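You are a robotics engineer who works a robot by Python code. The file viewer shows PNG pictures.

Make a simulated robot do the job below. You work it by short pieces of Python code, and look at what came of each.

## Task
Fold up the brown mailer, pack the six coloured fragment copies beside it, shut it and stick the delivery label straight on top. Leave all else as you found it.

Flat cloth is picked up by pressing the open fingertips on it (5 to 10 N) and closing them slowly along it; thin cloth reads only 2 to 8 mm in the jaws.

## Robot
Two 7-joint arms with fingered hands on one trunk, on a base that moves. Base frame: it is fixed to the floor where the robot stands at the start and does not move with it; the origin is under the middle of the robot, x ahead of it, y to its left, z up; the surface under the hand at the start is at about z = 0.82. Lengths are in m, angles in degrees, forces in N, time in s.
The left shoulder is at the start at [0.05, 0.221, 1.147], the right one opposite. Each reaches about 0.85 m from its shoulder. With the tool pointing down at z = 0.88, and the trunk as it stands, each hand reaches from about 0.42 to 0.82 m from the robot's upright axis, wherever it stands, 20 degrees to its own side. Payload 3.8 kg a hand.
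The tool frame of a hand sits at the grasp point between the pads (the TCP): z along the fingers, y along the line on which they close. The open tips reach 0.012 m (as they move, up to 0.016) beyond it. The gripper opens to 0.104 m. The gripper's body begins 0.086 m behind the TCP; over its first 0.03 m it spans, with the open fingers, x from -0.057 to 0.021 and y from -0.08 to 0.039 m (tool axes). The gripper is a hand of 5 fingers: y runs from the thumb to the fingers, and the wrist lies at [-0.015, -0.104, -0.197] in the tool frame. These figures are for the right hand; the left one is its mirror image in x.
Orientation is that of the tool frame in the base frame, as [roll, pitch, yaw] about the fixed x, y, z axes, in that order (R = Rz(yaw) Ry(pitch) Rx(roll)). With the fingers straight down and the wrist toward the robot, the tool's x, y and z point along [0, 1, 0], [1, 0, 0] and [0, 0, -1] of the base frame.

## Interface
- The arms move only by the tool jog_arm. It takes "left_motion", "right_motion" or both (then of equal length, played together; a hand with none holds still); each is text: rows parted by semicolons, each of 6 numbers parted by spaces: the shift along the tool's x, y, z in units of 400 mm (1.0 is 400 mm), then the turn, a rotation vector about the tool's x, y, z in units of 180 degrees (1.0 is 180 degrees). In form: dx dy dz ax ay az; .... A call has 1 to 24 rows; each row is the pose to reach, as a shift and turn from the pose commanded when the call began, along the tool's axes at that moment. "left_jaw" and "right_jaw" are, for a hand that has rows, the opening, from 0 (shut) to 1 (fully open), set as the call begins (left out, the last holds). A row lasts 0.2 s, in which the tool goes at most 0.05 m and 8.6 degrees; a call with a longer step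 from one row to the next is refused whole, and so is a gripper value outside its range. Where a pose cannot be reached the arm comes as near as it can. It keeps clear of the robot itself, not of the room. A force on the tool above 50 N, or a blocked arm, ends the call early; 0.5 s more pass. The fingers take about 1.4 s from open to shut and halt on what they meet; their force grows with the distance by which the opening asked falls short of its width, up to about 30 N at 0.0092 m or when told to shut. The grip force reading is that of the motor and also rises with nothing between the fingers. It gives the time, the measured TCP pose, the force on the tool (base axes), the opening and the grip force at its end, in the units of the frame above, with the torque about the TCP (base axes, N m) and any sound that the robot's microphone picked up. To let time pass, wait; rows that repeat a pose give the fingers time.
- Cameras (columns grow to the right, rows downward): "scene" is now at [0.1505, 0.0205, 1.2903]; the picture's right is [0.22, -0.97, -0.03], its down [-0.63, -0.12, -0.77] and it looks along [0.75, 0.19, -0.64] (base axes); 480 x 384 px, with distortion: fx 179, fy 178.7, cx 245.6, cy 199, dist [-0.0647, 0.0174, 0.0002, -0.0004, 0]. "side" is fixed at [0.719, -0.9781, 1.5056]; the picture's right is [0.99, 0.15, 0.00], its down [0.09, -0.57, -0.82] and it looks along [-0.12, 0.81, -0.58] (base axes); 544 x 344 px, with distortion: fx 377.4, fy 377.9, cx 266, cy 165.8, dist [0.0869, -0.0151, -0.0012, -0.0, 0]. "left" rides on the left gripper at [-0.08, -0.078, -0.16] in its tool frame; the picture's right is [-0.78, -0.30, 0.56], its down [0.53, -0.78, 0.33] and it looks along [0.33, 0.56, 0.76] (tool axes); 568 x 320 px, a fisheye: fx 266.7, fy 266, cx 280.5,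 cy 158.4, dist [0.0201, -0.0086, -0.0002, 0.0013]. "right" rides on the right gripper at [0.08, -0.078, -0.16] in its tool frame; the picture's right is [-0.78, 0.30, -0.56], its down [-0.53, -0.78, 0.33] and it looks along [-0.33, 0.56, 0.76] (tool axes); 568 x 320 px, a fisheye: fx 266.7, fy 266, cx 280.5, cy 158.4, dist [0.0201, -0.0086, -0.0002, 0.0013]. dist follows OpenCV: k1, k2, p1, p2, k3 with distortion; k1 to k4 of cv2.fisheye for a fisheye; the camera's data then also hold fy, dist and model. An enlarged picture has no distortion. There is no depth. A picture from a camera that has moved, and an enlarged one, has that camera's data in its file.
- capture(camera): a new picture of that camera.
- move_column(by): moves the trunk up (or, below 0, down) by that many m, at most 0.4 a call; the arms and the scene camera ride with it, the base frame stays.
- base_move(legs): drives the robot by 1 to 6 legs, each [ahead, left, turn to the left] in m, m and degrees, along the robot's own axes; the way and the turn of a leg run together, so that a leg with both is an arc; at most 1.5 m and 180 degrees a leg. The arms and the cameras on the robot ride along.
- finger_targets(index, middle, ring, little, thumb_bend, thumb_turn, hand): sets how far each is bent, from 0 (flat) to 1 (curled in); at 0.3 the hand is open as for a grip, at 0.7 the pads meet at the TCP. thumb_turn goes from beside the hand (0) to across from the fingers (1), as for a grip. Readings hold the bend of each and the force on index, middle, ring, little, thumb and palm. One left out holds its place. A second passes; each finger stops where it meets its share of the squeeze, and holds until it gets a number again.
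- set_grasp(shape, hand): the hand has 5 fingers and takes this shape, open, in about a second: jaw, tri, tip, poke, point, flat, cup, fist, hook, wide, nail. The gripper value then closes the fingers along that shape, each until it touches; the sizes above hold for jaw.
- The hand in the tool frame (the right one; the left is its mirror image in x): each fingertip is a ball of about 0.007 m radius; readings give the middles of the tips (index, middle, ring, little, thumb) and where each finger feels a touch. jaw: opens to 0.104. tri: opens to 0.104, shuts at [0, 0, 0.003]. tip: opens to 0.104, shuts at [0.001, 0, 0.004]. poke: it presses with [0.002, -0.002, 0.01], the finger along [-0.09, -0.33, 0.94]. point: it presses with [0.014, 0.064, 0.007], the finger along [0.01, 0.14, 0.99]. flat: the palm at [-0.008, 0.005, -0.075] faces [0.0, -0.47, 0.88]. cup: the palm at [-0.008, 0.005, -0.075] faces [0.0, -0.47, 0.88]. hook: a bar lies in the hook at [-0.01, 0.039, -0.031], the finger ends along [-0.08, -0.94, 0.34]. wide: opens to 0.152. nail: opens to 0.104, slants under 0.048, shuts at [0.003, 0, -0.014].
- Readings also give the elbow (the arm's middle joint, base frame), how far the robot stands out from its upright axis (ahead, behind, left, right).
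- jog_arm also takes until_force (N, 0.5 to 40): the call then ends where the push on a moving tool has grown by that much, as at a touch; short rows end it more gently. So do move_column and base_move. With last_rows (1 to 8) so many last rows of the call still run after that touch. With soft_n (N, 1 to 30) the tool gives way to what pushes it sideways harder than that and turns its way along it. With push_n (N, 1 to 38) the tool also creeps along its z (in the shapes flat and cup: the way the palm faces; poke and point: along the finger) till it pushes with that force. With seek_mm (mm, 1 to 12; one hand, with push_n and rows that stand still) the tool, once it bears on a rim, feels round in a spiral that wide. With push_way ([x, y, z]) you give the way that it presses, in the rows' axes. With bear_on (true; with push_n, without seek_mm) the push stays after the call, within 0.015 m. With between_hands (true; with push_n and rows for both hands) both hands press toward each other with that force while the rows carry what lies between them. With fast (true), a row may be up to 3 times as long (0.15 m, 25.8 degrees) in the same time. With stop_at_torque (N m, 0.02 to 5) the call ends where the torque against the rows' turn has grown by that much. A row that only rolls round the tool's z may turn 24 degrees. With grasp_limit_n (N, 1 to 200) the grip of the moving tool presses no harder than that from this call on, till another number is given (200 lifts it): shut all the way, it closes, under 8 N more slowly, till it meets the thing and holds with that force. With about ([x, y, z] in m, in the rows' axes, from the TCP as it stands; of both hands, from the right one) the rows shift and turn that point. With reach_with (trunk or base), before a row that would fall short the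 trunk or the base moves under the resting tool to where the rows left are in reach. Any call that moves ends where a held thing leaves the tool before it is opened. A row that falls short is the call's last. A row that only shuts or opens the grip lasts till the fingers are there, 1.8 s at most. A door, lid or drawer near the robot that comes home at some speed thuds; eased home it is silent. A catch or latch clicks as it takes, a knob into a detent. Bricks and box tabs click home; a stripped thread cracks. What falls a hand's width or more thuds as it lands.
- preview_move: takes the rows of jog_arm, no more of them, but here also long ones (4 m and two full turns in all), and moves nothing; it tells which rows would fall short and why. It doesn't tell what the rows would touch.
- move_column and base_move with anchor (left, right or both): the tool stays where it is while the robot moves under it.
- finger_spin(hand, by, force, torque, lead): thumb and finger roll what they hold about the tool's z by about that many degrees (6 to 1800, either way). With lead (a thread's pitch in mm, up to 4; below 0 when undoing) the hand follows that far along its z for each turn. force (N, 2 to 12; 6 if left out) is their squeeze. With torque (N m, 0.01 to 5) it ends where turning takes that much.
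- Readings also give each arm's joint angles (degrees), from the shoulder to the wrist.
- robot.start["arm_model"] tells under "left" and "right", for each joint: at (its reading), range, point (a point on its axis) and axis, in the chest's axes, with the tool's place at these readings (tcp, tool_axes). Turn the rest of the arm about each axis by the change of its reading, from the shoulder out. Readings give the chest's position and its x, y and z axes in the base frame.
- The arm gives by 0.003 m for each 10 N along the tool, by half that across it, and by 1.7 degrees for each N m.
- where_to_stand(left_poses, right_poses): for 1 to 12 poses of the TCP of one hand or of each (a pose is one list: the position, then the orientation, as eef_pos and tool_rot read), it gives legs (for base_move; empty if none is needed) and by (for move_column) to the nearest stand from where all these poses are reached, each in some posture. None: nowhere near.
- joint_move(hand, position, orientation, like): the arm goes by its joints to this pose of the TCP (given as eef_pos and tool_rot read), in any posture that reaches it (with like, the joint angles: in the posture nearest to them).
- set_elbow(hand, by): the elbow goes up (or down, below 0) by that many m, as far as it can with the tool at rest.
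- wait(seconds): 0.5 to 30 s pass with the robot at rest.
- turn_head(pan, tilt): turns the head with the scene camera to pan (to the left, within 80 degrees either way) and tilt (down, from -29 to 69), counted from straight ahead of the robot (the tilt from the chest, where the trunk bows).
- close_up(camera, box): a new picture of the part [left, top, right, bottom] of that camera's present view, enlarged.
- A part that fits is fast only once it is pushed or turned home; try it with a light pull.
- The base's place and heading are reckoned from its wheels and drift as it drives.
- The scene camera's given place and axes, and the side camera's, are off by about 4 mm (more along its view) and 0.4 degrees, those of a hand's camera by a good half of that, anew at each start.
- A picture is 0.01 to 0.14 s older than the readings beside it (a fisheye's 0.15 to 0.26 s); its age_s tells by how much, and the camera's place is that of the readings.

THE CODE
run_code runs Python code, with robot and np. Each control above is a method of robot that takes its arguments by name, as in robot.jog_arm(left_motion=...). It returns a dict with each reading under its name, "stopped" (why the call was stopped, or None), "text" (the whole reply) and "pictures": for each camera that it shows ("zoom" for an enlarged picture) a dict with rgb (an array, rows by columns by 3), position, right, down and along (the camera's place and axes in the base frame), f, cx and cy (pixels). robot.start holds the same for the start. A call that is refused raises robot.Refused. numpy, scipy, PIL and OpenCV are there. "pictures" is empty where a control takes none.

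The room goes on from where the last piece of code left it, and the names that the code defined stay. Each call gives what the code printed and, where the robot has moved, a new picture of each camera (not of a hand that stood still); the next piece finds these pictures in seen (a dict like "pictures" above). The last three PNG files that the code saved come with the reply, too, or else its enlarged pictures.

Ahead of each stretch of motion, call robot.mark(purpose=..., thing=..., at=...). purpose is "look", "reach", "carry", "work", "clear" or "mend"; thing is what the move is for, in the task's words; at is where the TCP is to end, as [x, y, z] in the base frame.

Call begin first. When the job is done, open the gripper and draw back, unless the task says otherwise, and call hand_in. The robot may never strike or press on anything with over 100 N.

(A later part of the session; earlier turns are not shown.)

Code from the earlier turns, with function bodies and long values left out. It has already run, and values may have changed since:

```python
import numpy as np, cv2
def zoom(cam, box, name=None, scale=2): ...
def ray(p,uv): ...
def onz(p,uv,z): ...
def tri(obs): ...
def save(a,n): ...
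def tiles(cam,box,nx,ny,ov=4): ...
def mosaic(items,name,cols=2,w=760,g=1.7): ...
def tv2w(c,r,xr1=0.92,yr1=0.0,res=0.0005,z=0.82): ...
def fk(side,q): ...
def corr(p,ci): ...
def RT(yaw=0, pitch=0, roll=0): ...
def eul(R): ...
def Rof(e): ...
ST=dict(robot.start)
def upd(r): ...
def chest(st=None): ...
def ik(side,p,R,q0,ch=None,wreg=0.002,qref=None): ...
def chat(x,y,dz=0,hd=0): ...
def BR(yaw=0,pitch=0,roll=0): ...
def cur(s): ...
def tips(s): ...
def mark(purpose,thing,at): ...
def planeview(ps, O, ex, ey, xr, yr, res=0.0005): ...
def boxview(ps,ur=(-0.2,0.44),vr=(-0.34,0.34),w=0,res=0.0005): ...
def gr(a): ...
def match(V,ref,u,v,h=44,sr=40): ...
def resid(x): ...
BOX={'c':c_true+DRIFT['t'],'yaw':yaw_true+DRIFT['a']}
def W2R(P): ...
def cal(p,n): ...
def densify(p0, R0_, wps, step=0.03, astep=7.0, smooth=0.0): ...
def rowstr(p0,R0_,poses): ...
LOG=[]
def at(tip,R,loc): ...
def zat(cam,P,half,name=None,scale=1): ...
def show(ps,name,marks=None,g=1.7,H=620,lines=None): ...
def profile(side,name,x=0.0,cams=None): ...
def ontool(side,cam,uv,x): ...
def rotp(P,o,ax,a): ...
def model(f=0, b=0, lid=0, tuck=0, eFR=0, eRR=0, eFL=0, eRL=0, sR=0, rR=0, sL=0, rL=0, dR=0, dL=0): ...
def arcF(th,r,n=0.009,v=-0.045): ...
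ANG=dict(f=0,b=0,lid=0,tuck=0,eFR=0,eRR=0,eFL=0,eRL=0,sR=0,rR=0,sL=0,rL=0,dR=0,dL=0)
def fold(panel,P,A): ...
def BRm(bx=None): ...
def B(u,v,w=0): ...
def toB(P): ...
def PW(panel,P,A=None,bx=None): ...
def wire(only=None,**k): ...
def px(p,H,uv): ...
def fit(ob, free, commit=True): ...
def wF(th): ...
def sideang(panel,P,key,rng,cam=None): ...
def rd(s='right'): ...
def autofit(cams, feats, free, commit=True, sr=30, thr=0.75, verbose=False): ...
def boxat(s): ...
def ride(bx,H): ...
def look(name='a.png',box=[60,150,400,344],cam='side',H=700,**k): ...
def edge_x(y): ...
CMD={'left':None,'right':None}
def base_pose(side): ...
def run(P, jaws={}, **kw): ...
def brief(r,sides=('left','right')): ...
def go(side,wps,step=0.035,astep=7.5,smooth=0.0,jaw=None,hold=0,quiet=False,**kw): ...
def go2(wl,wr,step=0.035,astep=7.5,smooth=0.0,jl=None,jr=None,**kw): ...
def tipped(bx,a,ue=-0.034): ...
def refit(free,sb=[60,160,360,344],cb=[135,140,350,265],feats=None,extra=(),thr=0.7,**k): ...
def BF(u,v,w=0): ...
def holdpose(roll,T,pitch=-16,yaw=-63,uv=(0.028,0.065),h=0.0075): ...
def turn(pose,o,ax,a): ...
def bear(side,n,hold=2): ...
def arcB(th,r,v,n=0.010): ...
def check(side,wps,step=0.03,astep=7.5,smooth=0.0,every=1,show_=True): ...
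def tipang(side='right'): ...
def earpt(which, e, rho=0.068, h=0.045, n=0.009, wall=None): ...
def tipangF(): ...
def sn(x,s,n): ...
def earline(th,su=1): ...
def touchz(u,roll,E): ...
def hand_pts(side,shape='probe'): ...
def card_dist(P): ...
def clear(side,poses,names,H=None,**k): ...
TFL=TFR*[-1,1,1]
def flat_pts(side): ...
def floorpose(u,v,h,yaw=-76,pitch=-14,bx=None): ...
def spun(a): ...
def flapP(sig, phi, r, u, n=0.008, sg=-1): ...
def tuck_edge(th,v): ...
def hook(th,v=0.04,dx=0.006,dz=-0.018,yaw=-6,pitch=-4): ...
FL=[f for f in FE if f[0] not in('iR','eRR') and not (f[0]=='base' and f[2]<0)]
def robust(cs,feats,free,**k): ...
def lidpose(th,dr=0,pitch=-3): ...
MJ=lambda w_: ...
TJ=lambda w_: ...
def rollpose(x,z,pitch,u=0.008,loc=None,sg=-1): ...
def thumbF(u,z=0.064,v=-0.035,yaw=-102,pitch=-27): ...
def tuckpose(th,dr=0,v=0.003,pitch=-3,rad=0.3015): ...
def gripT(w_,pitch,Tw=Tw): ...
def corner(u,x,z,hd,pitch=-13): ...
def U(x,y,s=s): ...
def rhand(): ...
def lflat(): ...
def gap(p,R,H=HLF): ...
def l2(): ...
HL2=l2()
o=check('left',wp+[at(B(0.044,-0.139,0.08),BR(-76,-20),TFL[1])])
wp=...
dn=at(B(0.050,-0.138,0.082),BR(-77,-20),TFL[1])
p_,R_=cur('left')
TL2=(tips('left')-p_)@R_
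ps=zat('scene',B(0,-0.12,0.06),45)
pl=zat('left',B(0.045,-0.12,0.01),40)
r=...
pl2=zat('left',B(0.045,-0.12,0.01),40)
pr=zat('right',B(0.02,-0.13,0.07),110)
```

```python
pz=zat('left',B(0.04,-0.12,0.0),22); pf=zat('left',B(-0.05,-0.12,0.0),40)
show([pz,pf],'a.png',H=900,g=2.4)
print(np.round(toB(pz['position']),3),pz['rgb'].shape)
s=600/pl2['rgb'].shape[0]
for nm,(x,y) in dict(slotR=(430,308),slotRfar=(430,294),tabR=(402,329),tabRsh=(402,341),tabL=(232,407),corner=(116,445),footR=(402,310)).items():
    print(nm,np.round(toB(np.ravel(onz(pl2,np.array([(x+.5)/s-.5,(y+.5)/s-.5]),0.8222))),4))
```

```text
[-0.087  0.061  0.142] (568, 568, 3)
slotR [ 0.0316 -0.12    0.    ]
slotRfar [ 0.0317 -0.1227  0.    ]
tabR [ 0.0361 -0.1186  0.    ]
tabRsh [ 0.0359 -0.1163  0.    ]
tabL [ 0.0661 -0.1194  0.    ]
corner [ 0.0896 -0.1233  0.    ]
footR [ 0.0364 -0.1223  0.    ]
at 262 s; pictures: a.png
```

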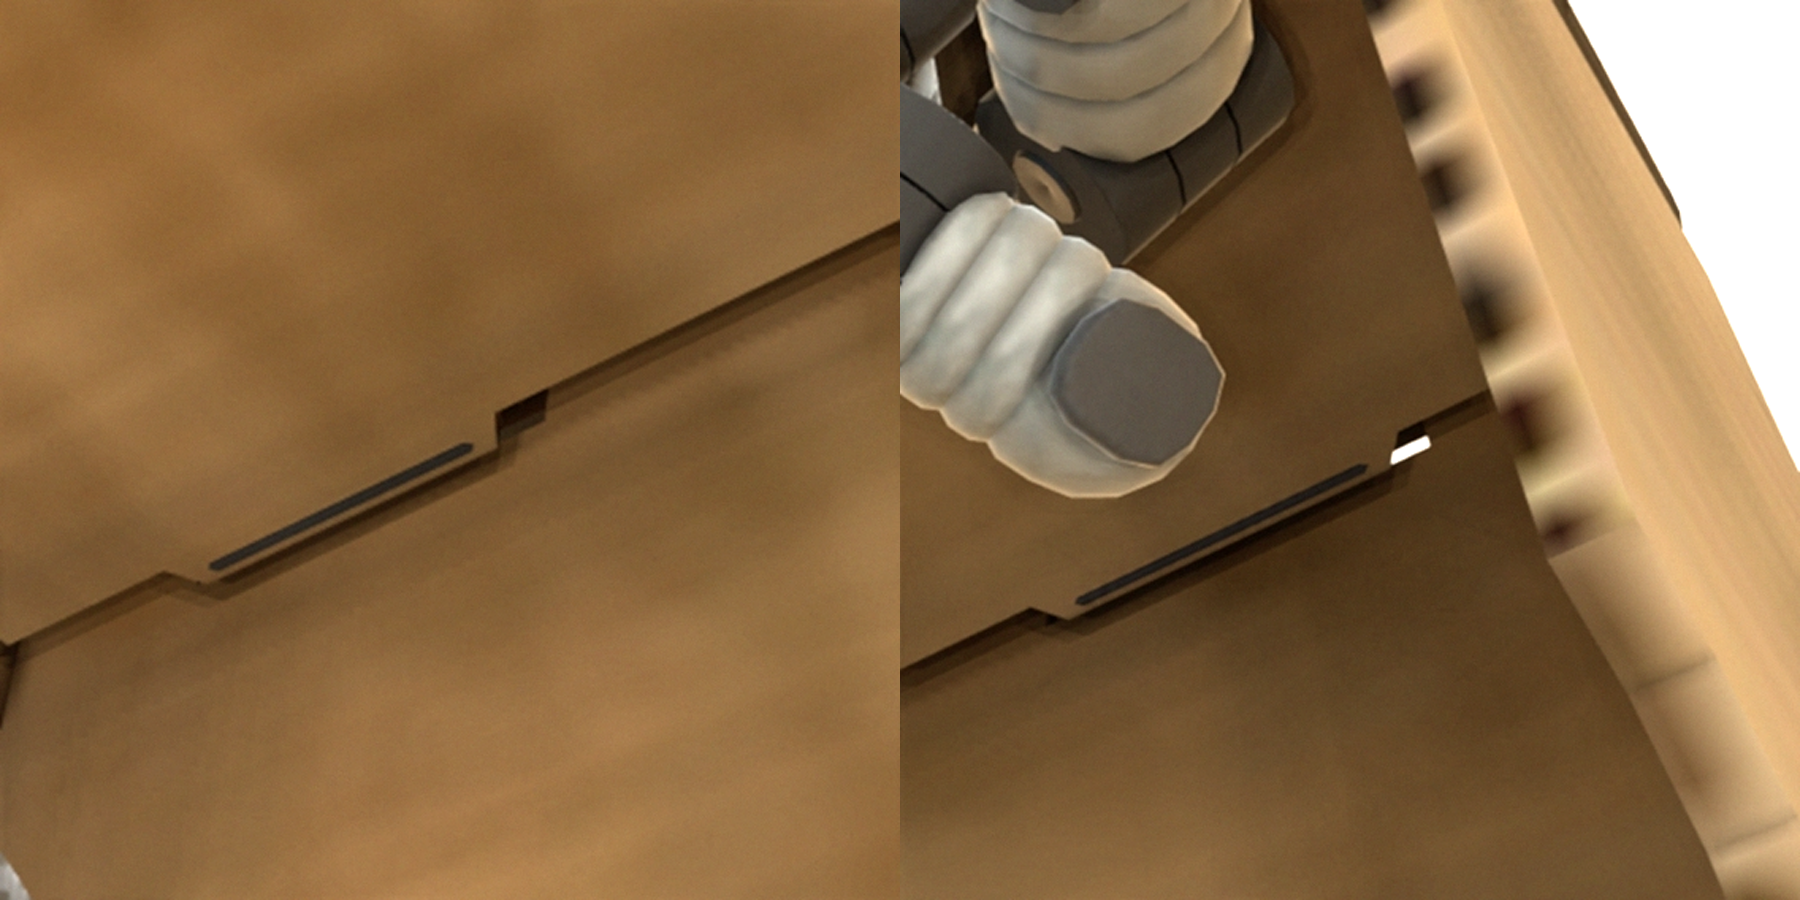

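```python
p_,R_=cur('right'); tgt=p_+np.array([0,0,-0.021])
mark('work','right end wall of the mailer',tgt)
r=upd(robot.finger_targets(hand='right',index=0.0)); brief(r,('right',))
r=go('right',[(tgt,R_)],step=0.005,grasp_limit_n=2,until_force=11); brief(r,('left',))
print(np.round(toB(tips('right')),3),ST['right_bend'])
pz=zat('left',B(0.04,-0.12,0.0),22); pf=zat('left',B(-0.04,-0.11,0.05),80); pr=zat('right',B(0.0,-0.13,0.06),110)
show([pz,pf,pr],'a.png',H=620,g=2.2)
```

```text
t 263.5 stopped None
  right [0.3292, -0.4756, 0.8626] [167.4, -0.3, -155.8] F [2.0, 0.6, -6.1] w 0.0698 g 6.4 ff [0.0, 3.2, 3.7, 0.0, 5.5, 0.0] q [41, 34, -36, 102, 95, -91, -67]
  > left_mean force: [-1.15, -1.01, 16.18]
  > left_still pressing with: 16
  > left_touch: [[-0.0099, 0.0854, -0.0266], [0.0121, 0.089, -0.0253], -, -, -]
  > right_mean force: [0.43, 0.28, -5.09]
  > right_touch: [-, [-0.0069, -0.0072, -0.0057], [-0.018, -0.0173, -0.0154], -, [0.0018, -0.0145, 0.003]]
t 265.5 stopped stopped in row 5 (right hand): the force on the tool changed by as much as was asked; the commanded pose now lies on the row's line, as far along as the tool got
  right [0.3282, -0.475, 0.8491] [167.8, -0.4, -155.8] F [-0.5, 0.2, 2.1] w 0.0685 g 6.2 ff [0.0, 2.7, 3.5, 0.0, 6.1, 0.0] q [40, 34, -36, 101, 94, -91, -68]
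  > left_still pressing with: 16
  > left_touch: [[-0.0124, 0.087, -0.0264], [0.011, 0.089, -0.0269], -, -, -]
  > right_touch: [-, [-0.007, -0.0071, -0.0061], [-0.0177, -0.0175, -0.0161], -, [0.0024, -0.0135, 0.0038]]
   err mm [-1.   0.4  7.5] rows 5
t 265.5 stopped stopped in row 5 (right hand): the force on the tool changed by as much as was asked; the commanded pose now lies on the row's line, as far along as the tool got
  left [0.4288, -0.4464, 0.8477] [157.8, -0.1, -8.5] F [-1.1, -2.0, 14.9] w 0.0937 g 7.2 ff [8.7, 6.0, 0.0, 0.1, 0.0, 0.0] q [48, 18, -39, 79, 91, -76, -67]
  > left_still pressing with: 16
  > left_touch: [[-0.0124, 0.087, -0.0264], [0.011, 0.089, -0.0269], -, -, -]
  > right_touch: [-, [-0.007, -0.0071, -0.0061], [-0.0177, -0.0175, -0.0161], -, [0.0024, -0.0135, 0.0038]]
[[-0.114 -0.077  0.042]
 [-0.05  -0.112  0.031]
 [-0.032 -0.112  0.044]
 [-0.057 -0.057  0.047]
 [-0.055 -0.132  0.021]] [0.25, 0.75, 0.8, 0.45, 0.62, 0.98]
at 266 s; pictures: scene, right, side, a.png
```

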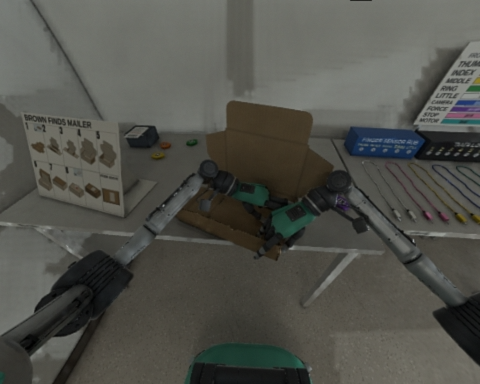

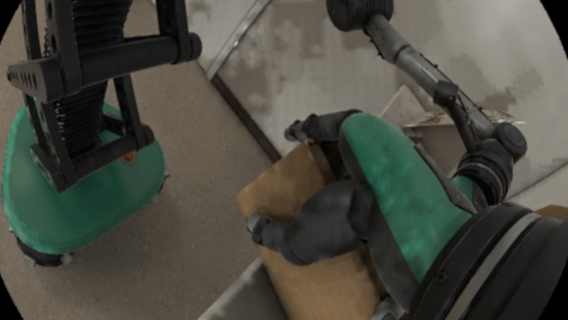

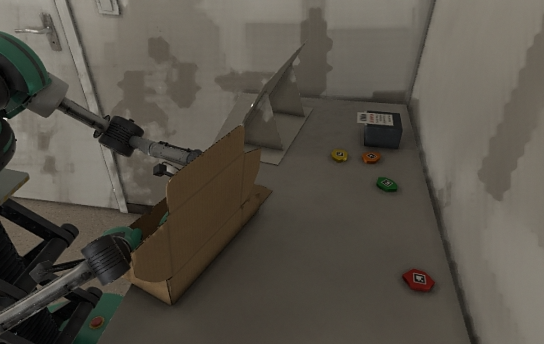

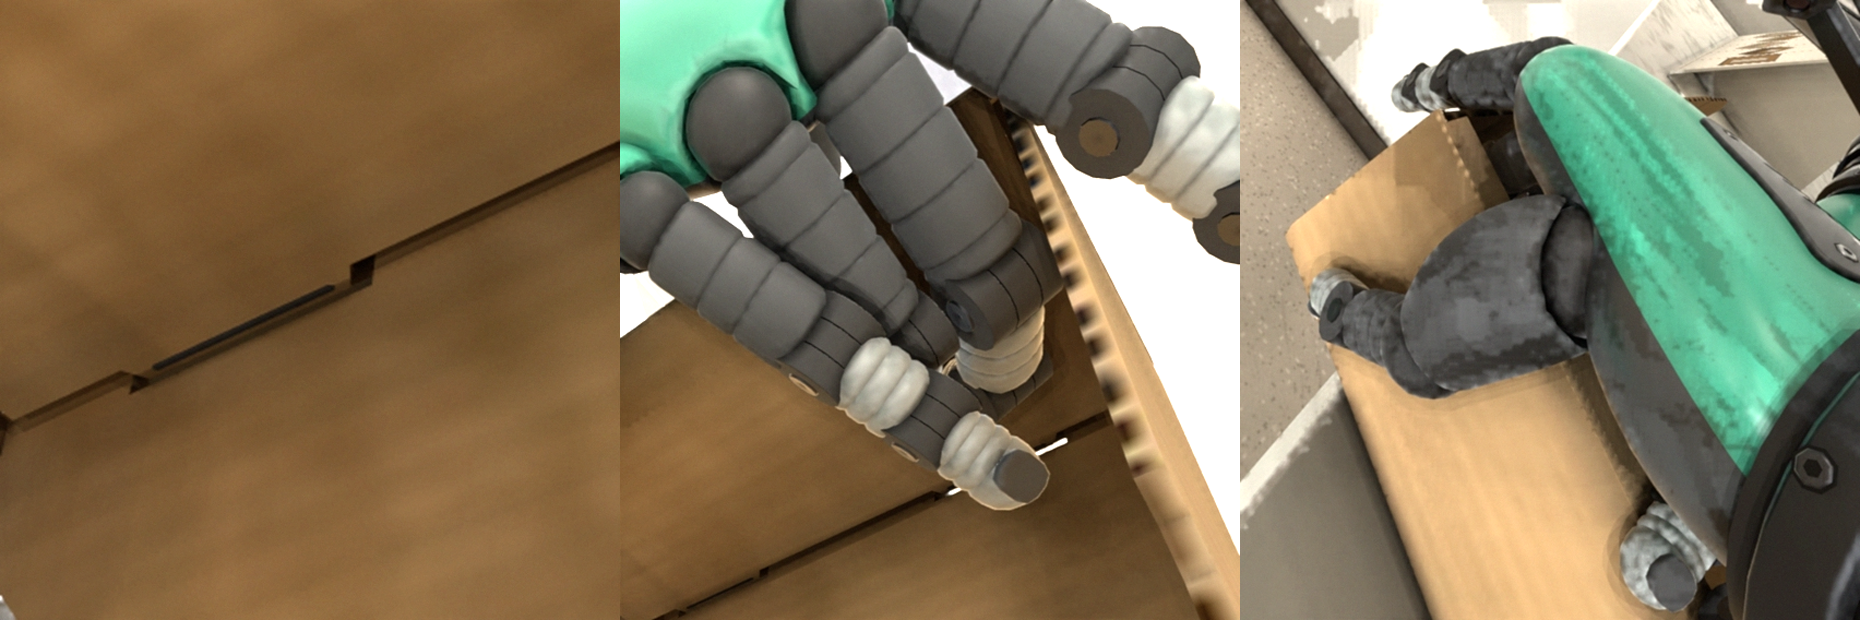

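```python
print(np.round(toB(tips('left')),4)); print(LOG[-1][-600:])
pr=zat('right',B(0.03,-0.13,0.085),45); pl=zat('left',B(0.03,-0.125,0.085),30); pz=zat('left',B(0.04,-0.12,0.0),16)
show([pr,pl,pz],'a.png',H=640,g=2.0)
```

```text
[[ 0.0279 -0.1325  0.0844]
 [ 0.0511 -0.1373  0.0796]
 [ 0.0386 -0.0132  0.0698]
 [ 0.0533 -0.0074  0.0743]
 [ 0.0201 -0.0462  0.0198]]
9.9, 34.1, -36.3, 101.3, 93.9, -90.6, -68.4]
right_elbow: [0.1377, -0.7803, 0.9476]
right joints allow a turn about the tool's z of: [140.0, -130.0]
trunk travel left (down, up): [-0.226, 0.23]
robot x, y, heading: [-0.0655, -0.41, 0.4]
stands out: [0.587, 0.355, 0.37, 0.449]
chest position: [-0.0561, -0.4124, 1.1536]
chest axes: [[0.9904, 0.0035, -0.1379], [-0.0036, 1.0, -0.0001], [0.1379, 0.0006, 0.9904]]
head pan, tilt: [2.9, 37.9]
stopped in row 5 (right hand): the force on the tool changed by as much as was asked; the commanded pose now lies on the row's line, as far along as the tool got
at 266 s; pictures: a.png
```

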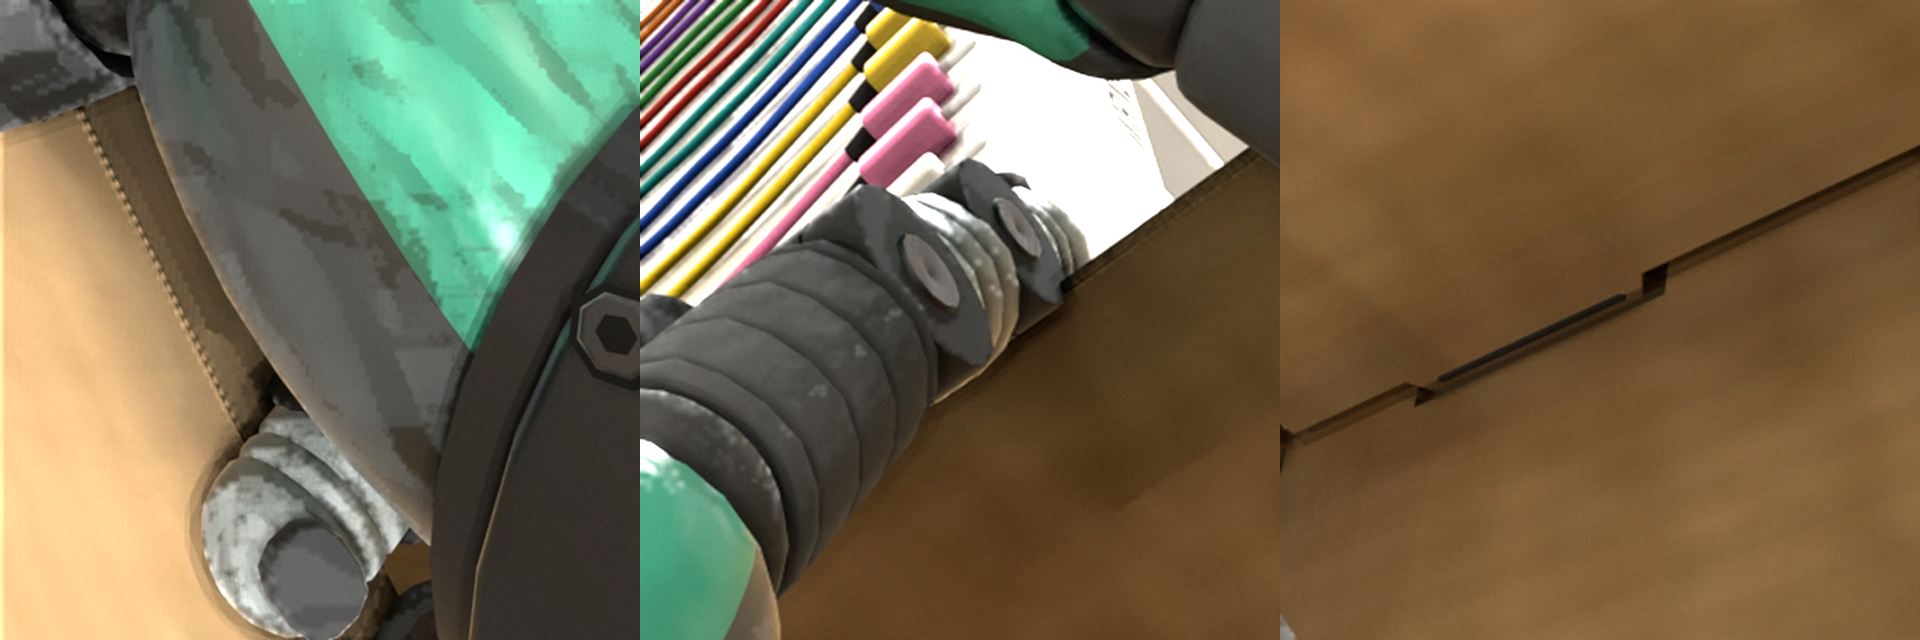

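```python
def linefit(p,pts,H,ox):
    s=H/p['rgb'].shape[0]; return [ray(p,np.array([(x-ox+.5)/s-.5,(y+.5)/s-.5]))[0] for x,y in pts]
def onv(p,d,v):
    o=toB(p['position']); dd=BRm().inv().apply(d); return o+dd*(v-o[1])/dd[1]
for d in linefit(pl,[(1255,150),(1085,275),(930,403)],640,640): print('inner top',[np.round(onv(pl,d,v),4).tolist() for v in (-0.119,-0.122)])
for d in linefit(pr,[(80,112),(240,440)],640,0): print('outer crease',[np.round(onv(pr,d,v),4).tolist() for v in (-0.127,-0.130)])
for d in linefit(pr,[(135,88)],640,0): print('inner (R cam, may be hidden)',[np.round(onv(pr,d,v),4).tolist() for v in (-0.119,-0.122)])
for d in linefit(pz,[(1290,432),(1660,268),(1915,150),(1430,396),(1640,300),(1665,292)],640,1280): print('foot',[np.round(onv(pz,d,v),4).tolist() for v in (-0.119,-0.122)])
show([pr,pl],'a.png',H=700,g=2.0,marks=tips('left')[:2])
```

```text
inner top [[-0.0056, -0.119, 0.0854], [-0.0043, -0.122, 0.0844]]
inner top [[0.0138, -0.119, 0.0853], [0.0155, -0.122, 0.0843]]
inner top [[0.0344, -0.119, 0.0841], [0.0365, -0.122, 0.0831]]
outer crease [[-0.0113, -0.127, 0.0816], [-0.0119, -0.13, 0.0837]]
outer crease [[0.0227, -0.127, 0.0803], [0.0212, -0.13, 0.0825]]
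inner (R cam, may be hidden) [[-0.0104, -0.119, 0.0841], [-0.0109, -0.122, 0.086]]
foot [[0.0811, -0.119, 0.0056], [0.0839, -0.122, 0.0033]]
foot [[0.0289, -0.119, 0.0039], [0.0308, -0.122, 0.0016]]
foot [[-0.0022, -0.119, 0.0035], [-0.0008, -0.122, 0.0011]]
foot [[0.063, -0.119, 0.0015], [0.0655, -0.122, -0.0008]]
foot [[0.0336, -0.119, 0.0011], [0.0356, -0.122, -0.0012]]
foot [[0.0306, -0.119, 0.0007], [0.0325, -0.122, -0.0017]]
at 266 s; pictures: a.png
```

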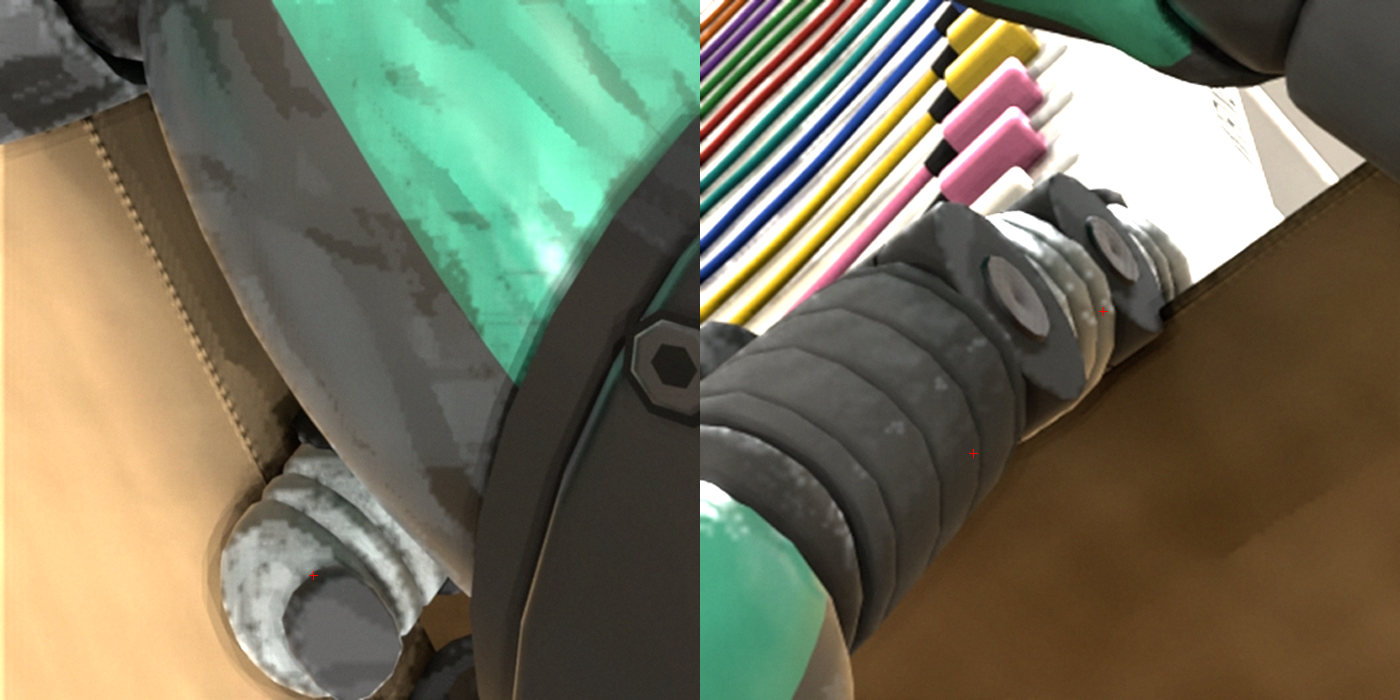

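```python
p_,R_=cur('left'); Rc=BR(-77,-20); pc=at(B(0.050,-0.138,0.082),Rc,TFL[1])[0]; pc[2]=p_[2]-0.005
CMD['left']=(pc,Rc)
Rn=BR(-71,-20)
w1=at(B(0.050,-0.131,0.099),BR(-74,-20),TL2[1]); w2=at(B(0.049,-0.1235,0.098),Rn,TL2[1]); w3=at(B(0.049,-0.1235,0.08),Rn,TL2[1])
mark('work','right end wall of the mailer',w3[0])
r=go('left',[w1,w2],step=0.015); print(np.round(toB(tips('left'))[:2],4), rd('right'))
pz=zat('left',B(0.04,-0.12,0.0),16); pr=zat('right',B(0.03,-0.13,0.085),45); pl=zat('left',B(0.03,-0.125,0.085),30)
show([pr,pl,pz],'a.png',H=640,g=2.0)
```

```text
t 266.6 stopped None
  left [0.4242, -0.4298, 0.8644] [160.1, -0.3, -2.2] F [-0.5, 0.2, 1.0] w 0.0944 g 0.1 ff [0.0, 0.1, 0.0, 0.1, 0.0, 0.0] q [46, 22, -38, 88, 87, -73, -57]
  > right_touch: [[0.0063, 0.0441, -0.0453], [-0.006, -0.0075, -0.0059], [-0.0177, -0.018, -0.0157], -, [0.0045, -0.013, 0.0031]]
   err mm [ 2.3  0.1 -4.1] rows 3
[[ 0.0248 -0.1217  0.0979]
 [ 0.051  -0.1248  0.0986]] (266.6, [0.9, 2.0, 2.4, 0.0, 3.0, 0.0], [-1.6, 2.1, 3.1], [0.43, 0.28, -5.09])
at 267 s; pictures: scene, right, left, side, a.png
```

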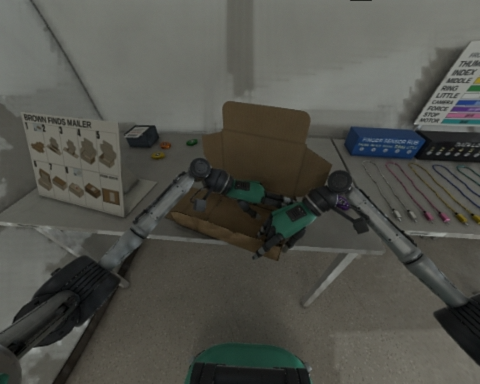

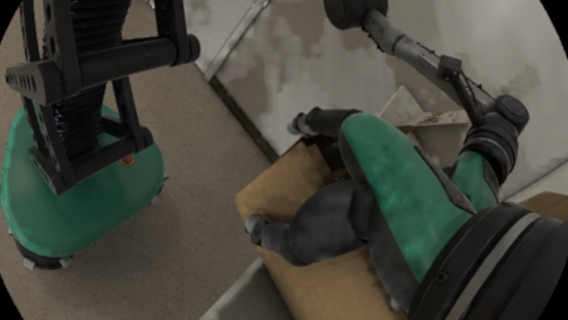

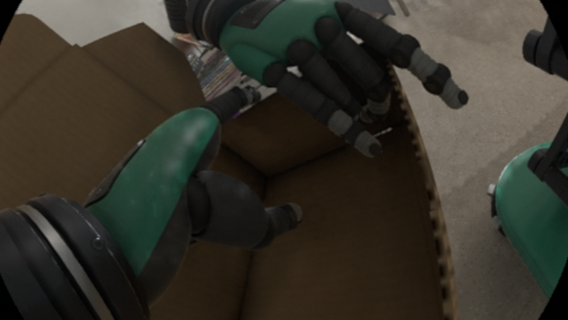

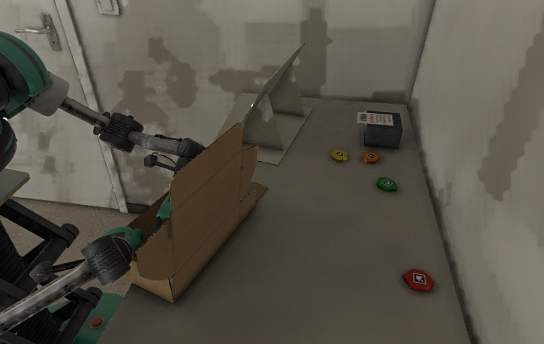

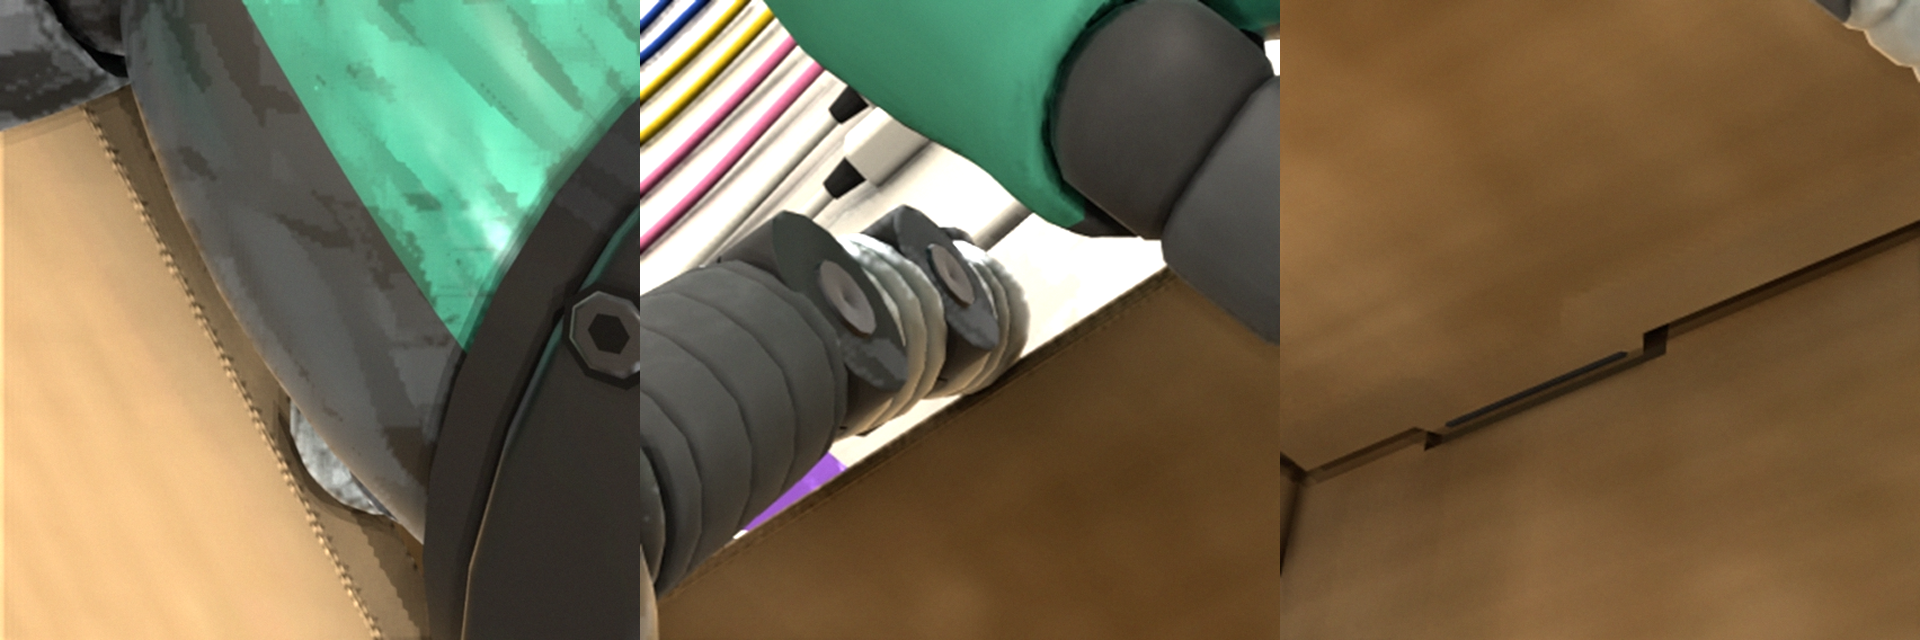

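```python
def plane_of(p,pts,H,ox):
    ds=linefit(p,pts,H,ox); n=np.cross(ds[0],ds[-1]); n/=np.linalg.norm(n); return n,p['position']
n1,o1=plane_of(pl,[(1168,268),(660,592)],640,640)
for d in linefit(pr,[(88,110),(240,390),(378,636)],640,0):
    t=n1@(o1-pr['position'])/(n1@d); print('outer crease ray x inner-top plane',np.round(toB(pr['position']+t*d),4), np.round(onv(pr,d,-0.127),4))
for d in linefit(pr,[(385,520),(415,585)],640,0):
    t=n1@(o1-pr['position'])/(n1@d); print('inner',np.round(toB(pr['position']+t*d),4))
print(np.round(toB(pr['position']),3),np.round(toB(pl['position']),3))
sv=(dict(BOX),dict(ANG))
cs=[[cal(t,'side') for t in tiles('side',[90,110,330,330],3,3)],[cal(t,'scene') for t in tiles('scene',[150,90,340,260],3,3)]]
B0=dict(BOX); BOX['yaw']+=3; BOX['c']=BOX['c']+[-0.007,0.003,0.002]; BOX['pitch']=-2
ob=robust(cs,FL,['x','y','z','yaw','pitch'],thr=0.6)
print(np.round(toB(tips('left'))[:2],4))
p1=cal(zoom('side',[90,110,330,330]),'side'); pl=zat('left',B(0.0,-0.125,0.04),110)
show([p1,pl],'a.png',lines=wire(),H=700)
```

```text
outer crease ray x inner-top plane [-0.01   -0.1244  0.0812] [-0.0105 -0.127   0.083 ]
outer crease ray x inner-top plane [ 0.0204 -0.1233  0.081 ] [ 0.0188 -0.127   0.0835]
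outer crease ray x inner-top plane [ 0.0448 -0.122   0.081 ] [ 0.0417 -0.127   0.0844]
inner [ 0.0378 -0.1154  0.084 ]
inner [ 0.0438 -0.1158  0.0837]
[-0.034 -0.248  0.166] [-0.105  0.058  0.164]
8 features
fit {'c': array([ 0.424 , -0.384 ,  0.8266]), 'yaw': -19.6, 'pitch': 1.56, 'roll': 0.0} {} res [ 3.9 14.6  3.1  4.4  4.1  6.1  5.9  5.6]
fit {'c': array([ 0.424 , -0.384 ,  0.8266]), 'yaw': -19.6, 'pitch': 1.56, 'roll': 0.0} {} res [ 3.9 14.6  3.1  4.4  4.1  6.1  5.9  5.6]
fit {'c': array([ 0.4256, -0.3838,  0.824 ]), 'yaw': -20.03, 'pitch': 1.98, 'roll': 0.0} {} res [1.4 4.8 3.3 2.  6.3 3.3 3.9]
fit {'c': array([ 0.4246, -0.3847,  0.8238]), 'yaw': -20.18, 'pitch': 1.73, 'roll': 0.0} {} res [1.2 5.6 2.2 2.  2.6 2.6]
fit {'c': array([ 0.422 , -0.3853,  0.8243]), 'yaw': -20.75, 'pitch': 1.11, 'roll': 0.0} {} res [1.3 1.1 2.  2.2 1.5]
[[ 0.0284 -0.1239  0.0964]
 [ 0.0545 -0.1274  0.0976]]
at 267 s; pictures: a.png
```

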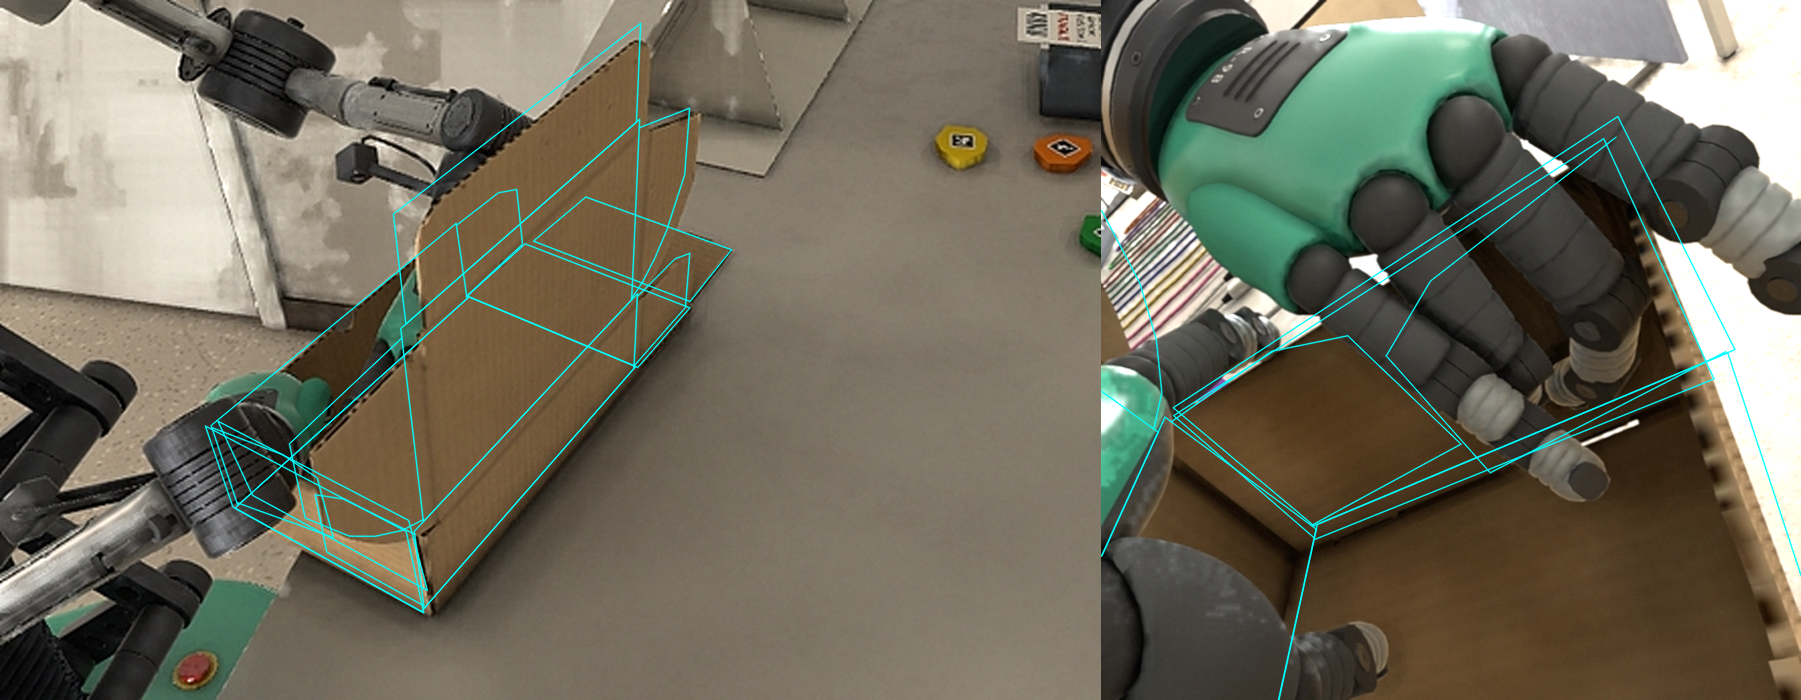

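```python
BOX.update(sv[0]); ANG.update(sv[1])
p_,R_=cur('left'); d=B(0,0.003,0)-B(0,0,0)
t1=(p_+d+[0,0,-0.005],R_)
r=go('left',[t1],step=0.005,hold=9,push_n=24,push_way=[float(x) for x in R_.T@np.array([0,0,-1.])],bear_on=True)
print(np.round(toB(tips('left'))[:2],4), rd('right'))
pz=zat('left',B(0.04,-0.12,0.0),16); pr=zat('right',B(0.03,-0.13,0.085),45); pl=zat('left',B(0.03,-0.125,0.085),30)
show([pr,pl,pz],'a.png',H=640,g=2.0)
```

```text
t 269.3 stopped None
  left [0.4249, -0.4307, 0.8447] [156.4, -0.8, -2.6] F [-2.4, -2.4, 21.3] w 0.0974 g 10.4 ff [10.6, 10.7, 0.0, 0.0, 0.0, 0.0] q [43, 22, -37, 85, 90, -71, -64]
  > left_mean force: [-1.18, -2.27, 18.35]
  > left_still pressing with: 24
  > left_touch: [[-0.0112, 0.096, -0.0245], [0.0121, 0.1058, -0.0195], -, -, -]
  > right_mean force: [2.86, 1.9, 2.09]
  > right_touch: [[0.0048, 0.0431, -0.0452], [-0.0059, -0.007, -0.005], [-0.0192, -0.0179, -0.0151], -, [0.0029, -0.0131, 0.0033]]
   err mm [ -0.4  -3.7 -14.7] rows 11
[[ 0.0267 -0.1181  0.0884]
 [ 0.0515 -0.122   0.0874]] (269.3, [0.5, 2.8, 2.9, 0.1, 2.6, 0.0], [2.7, 2.1, 2.2], [2.86, 1.9, 2.09])
at 269 s; pictures: scene, left, side, a.png
```

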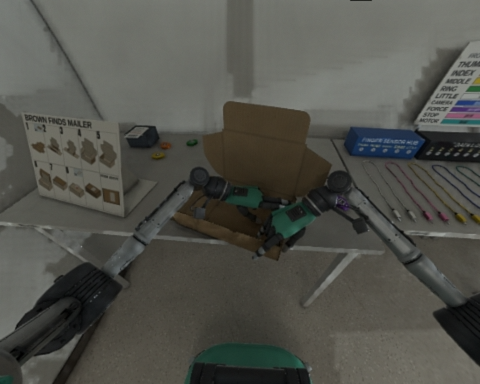

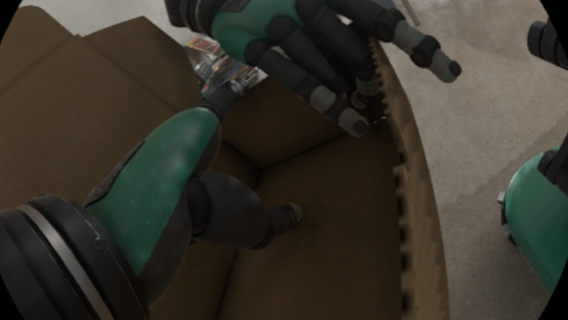

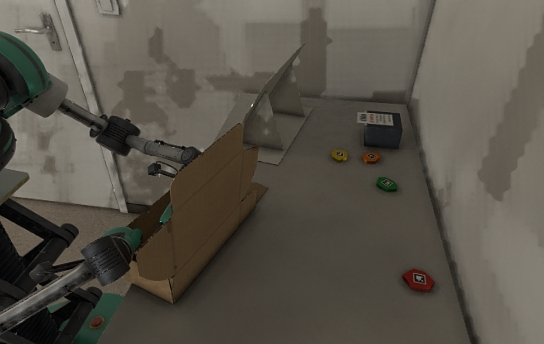

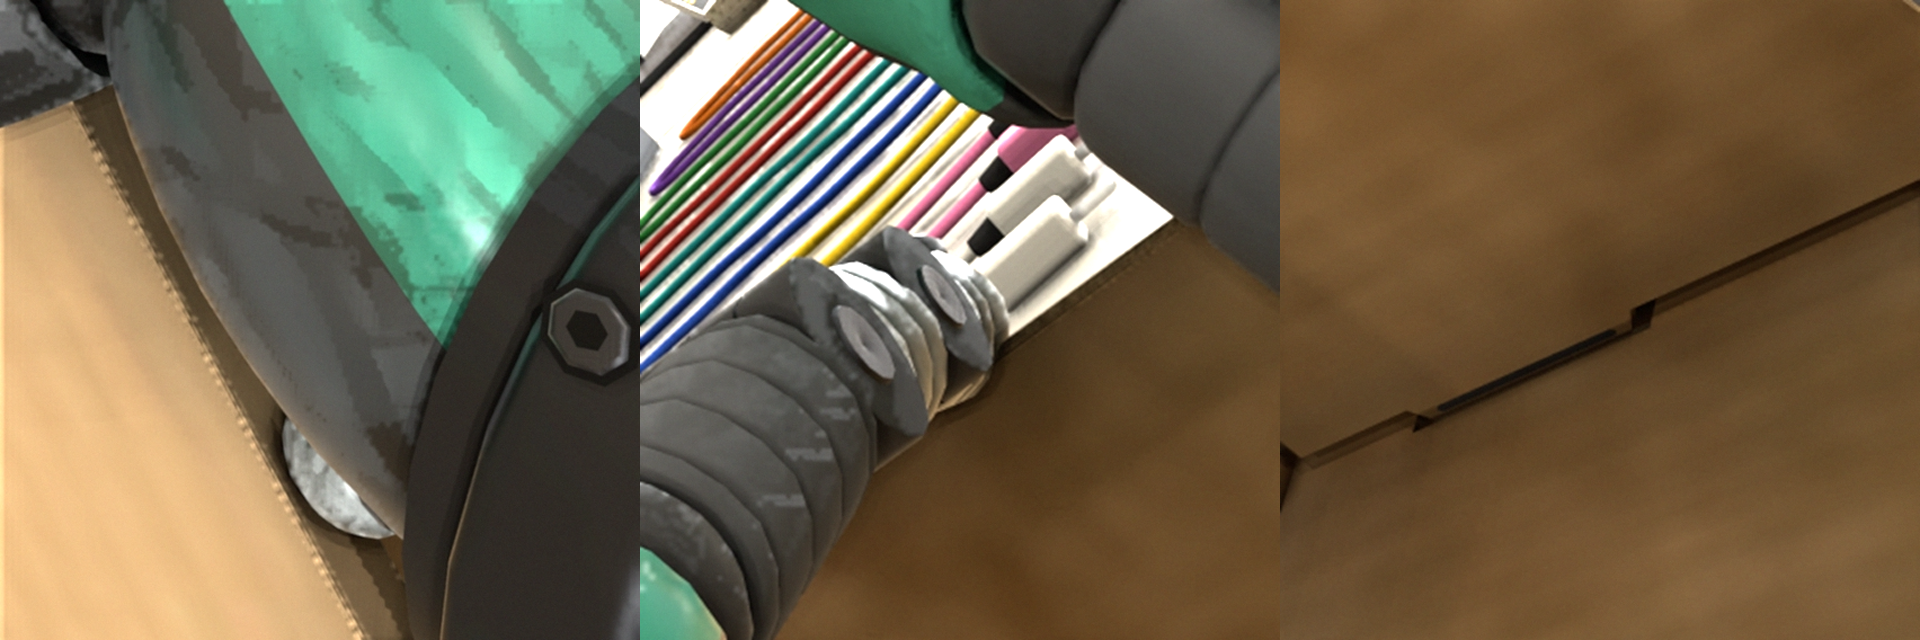

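```python
p_,R_=cur('right'); CMD['right']=(p_-np.array(ST['right_mean force'])*0.0002,R_)
r=go('right',[CMD['right']],hold=4,grasp_limit_n=200); brief(r,('left',))
print(np.round(toB(tips('left'))[:2],4), rd('right'),ST['right_bend'])
pz=zat('left',B(0.04,-0.12,0.0),16); pf=zat('left',B(-0.045,-0.12,0.0),22); pr=zat('right',B(0.0,-0.13,0.06),110)
show([pr,pf,pz],'a.png',H=640,g=2.2)
```

```text
t 270.8 stopped None
  right [0.3292, -0.476, 0.8479] [167.7, -0.3, -155.8] F [2.9, 2.0, 0.9] w 0.1023 g 4.3 ff [0.1, 2.8, 3.0, 0.0, 2.7, 0.0] q [40, 34, -36, 101, 94, -91, -69]
  > left_mean force: [-1.16, -2.0, 21.65]
  > left_still pressing with: 24
  > left_touch: [[-0.0112, 0.0978, -0.0273], [0.0118, 0.1084, -0.0218], -, -, -]
  > right_mean force: [2.75, 1.84, 1.6]
  > right_touch: [-, [-0.0062, -0.007, -0.0055], [-0.0194, -0.0164, -0.0155], -, [0.0029, -0.0125, 0.0028]]
   err mm [0.6 0.4 0.2] rows 5
t 270.8 stopped None
  left [0.4242, -0.4309, 0.8406] [156.4, -0.8, -2.6] F [-1.3, -1.5, 21.9] w 0.1 g 10.3 ff [11.4, 10.5, 0.0, 0.0, 0.0, 0.0] q [43, 22, -37, 84, 90, -71, -65]
  > left_mean force: [-1.16, -2.0, 21.65]
  > left_still pressing with: 24
  > left_touch: [[-0.0112, 0.0978, -0.0273], [0.0118, 0.1084, -0.0218], -, -, -]
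  > right_mean force: [2.75, 1.84, 1.6]
  > right_touch: [-, [-0.0062, -0.007, -0.0055], [-0.0194, -0.0164, -0.0155], -, [0.0029, -0.0125, 0.0028]]
[[ 0.0261 -0.119   0.0867]
 [ 0.0511 -0.1228  0.0851]] (270.8, [0.1, 2.8, 3.0, 0.0, 2.7, 0.0], [2.9, 2.0, 0.9], [2.75, 1.84, 1.6]) [0.0, 0.75, 0.8, 0.45, 0.61, 0.97]
at 271 s; pictures: scene, right, left, side, a.png
```

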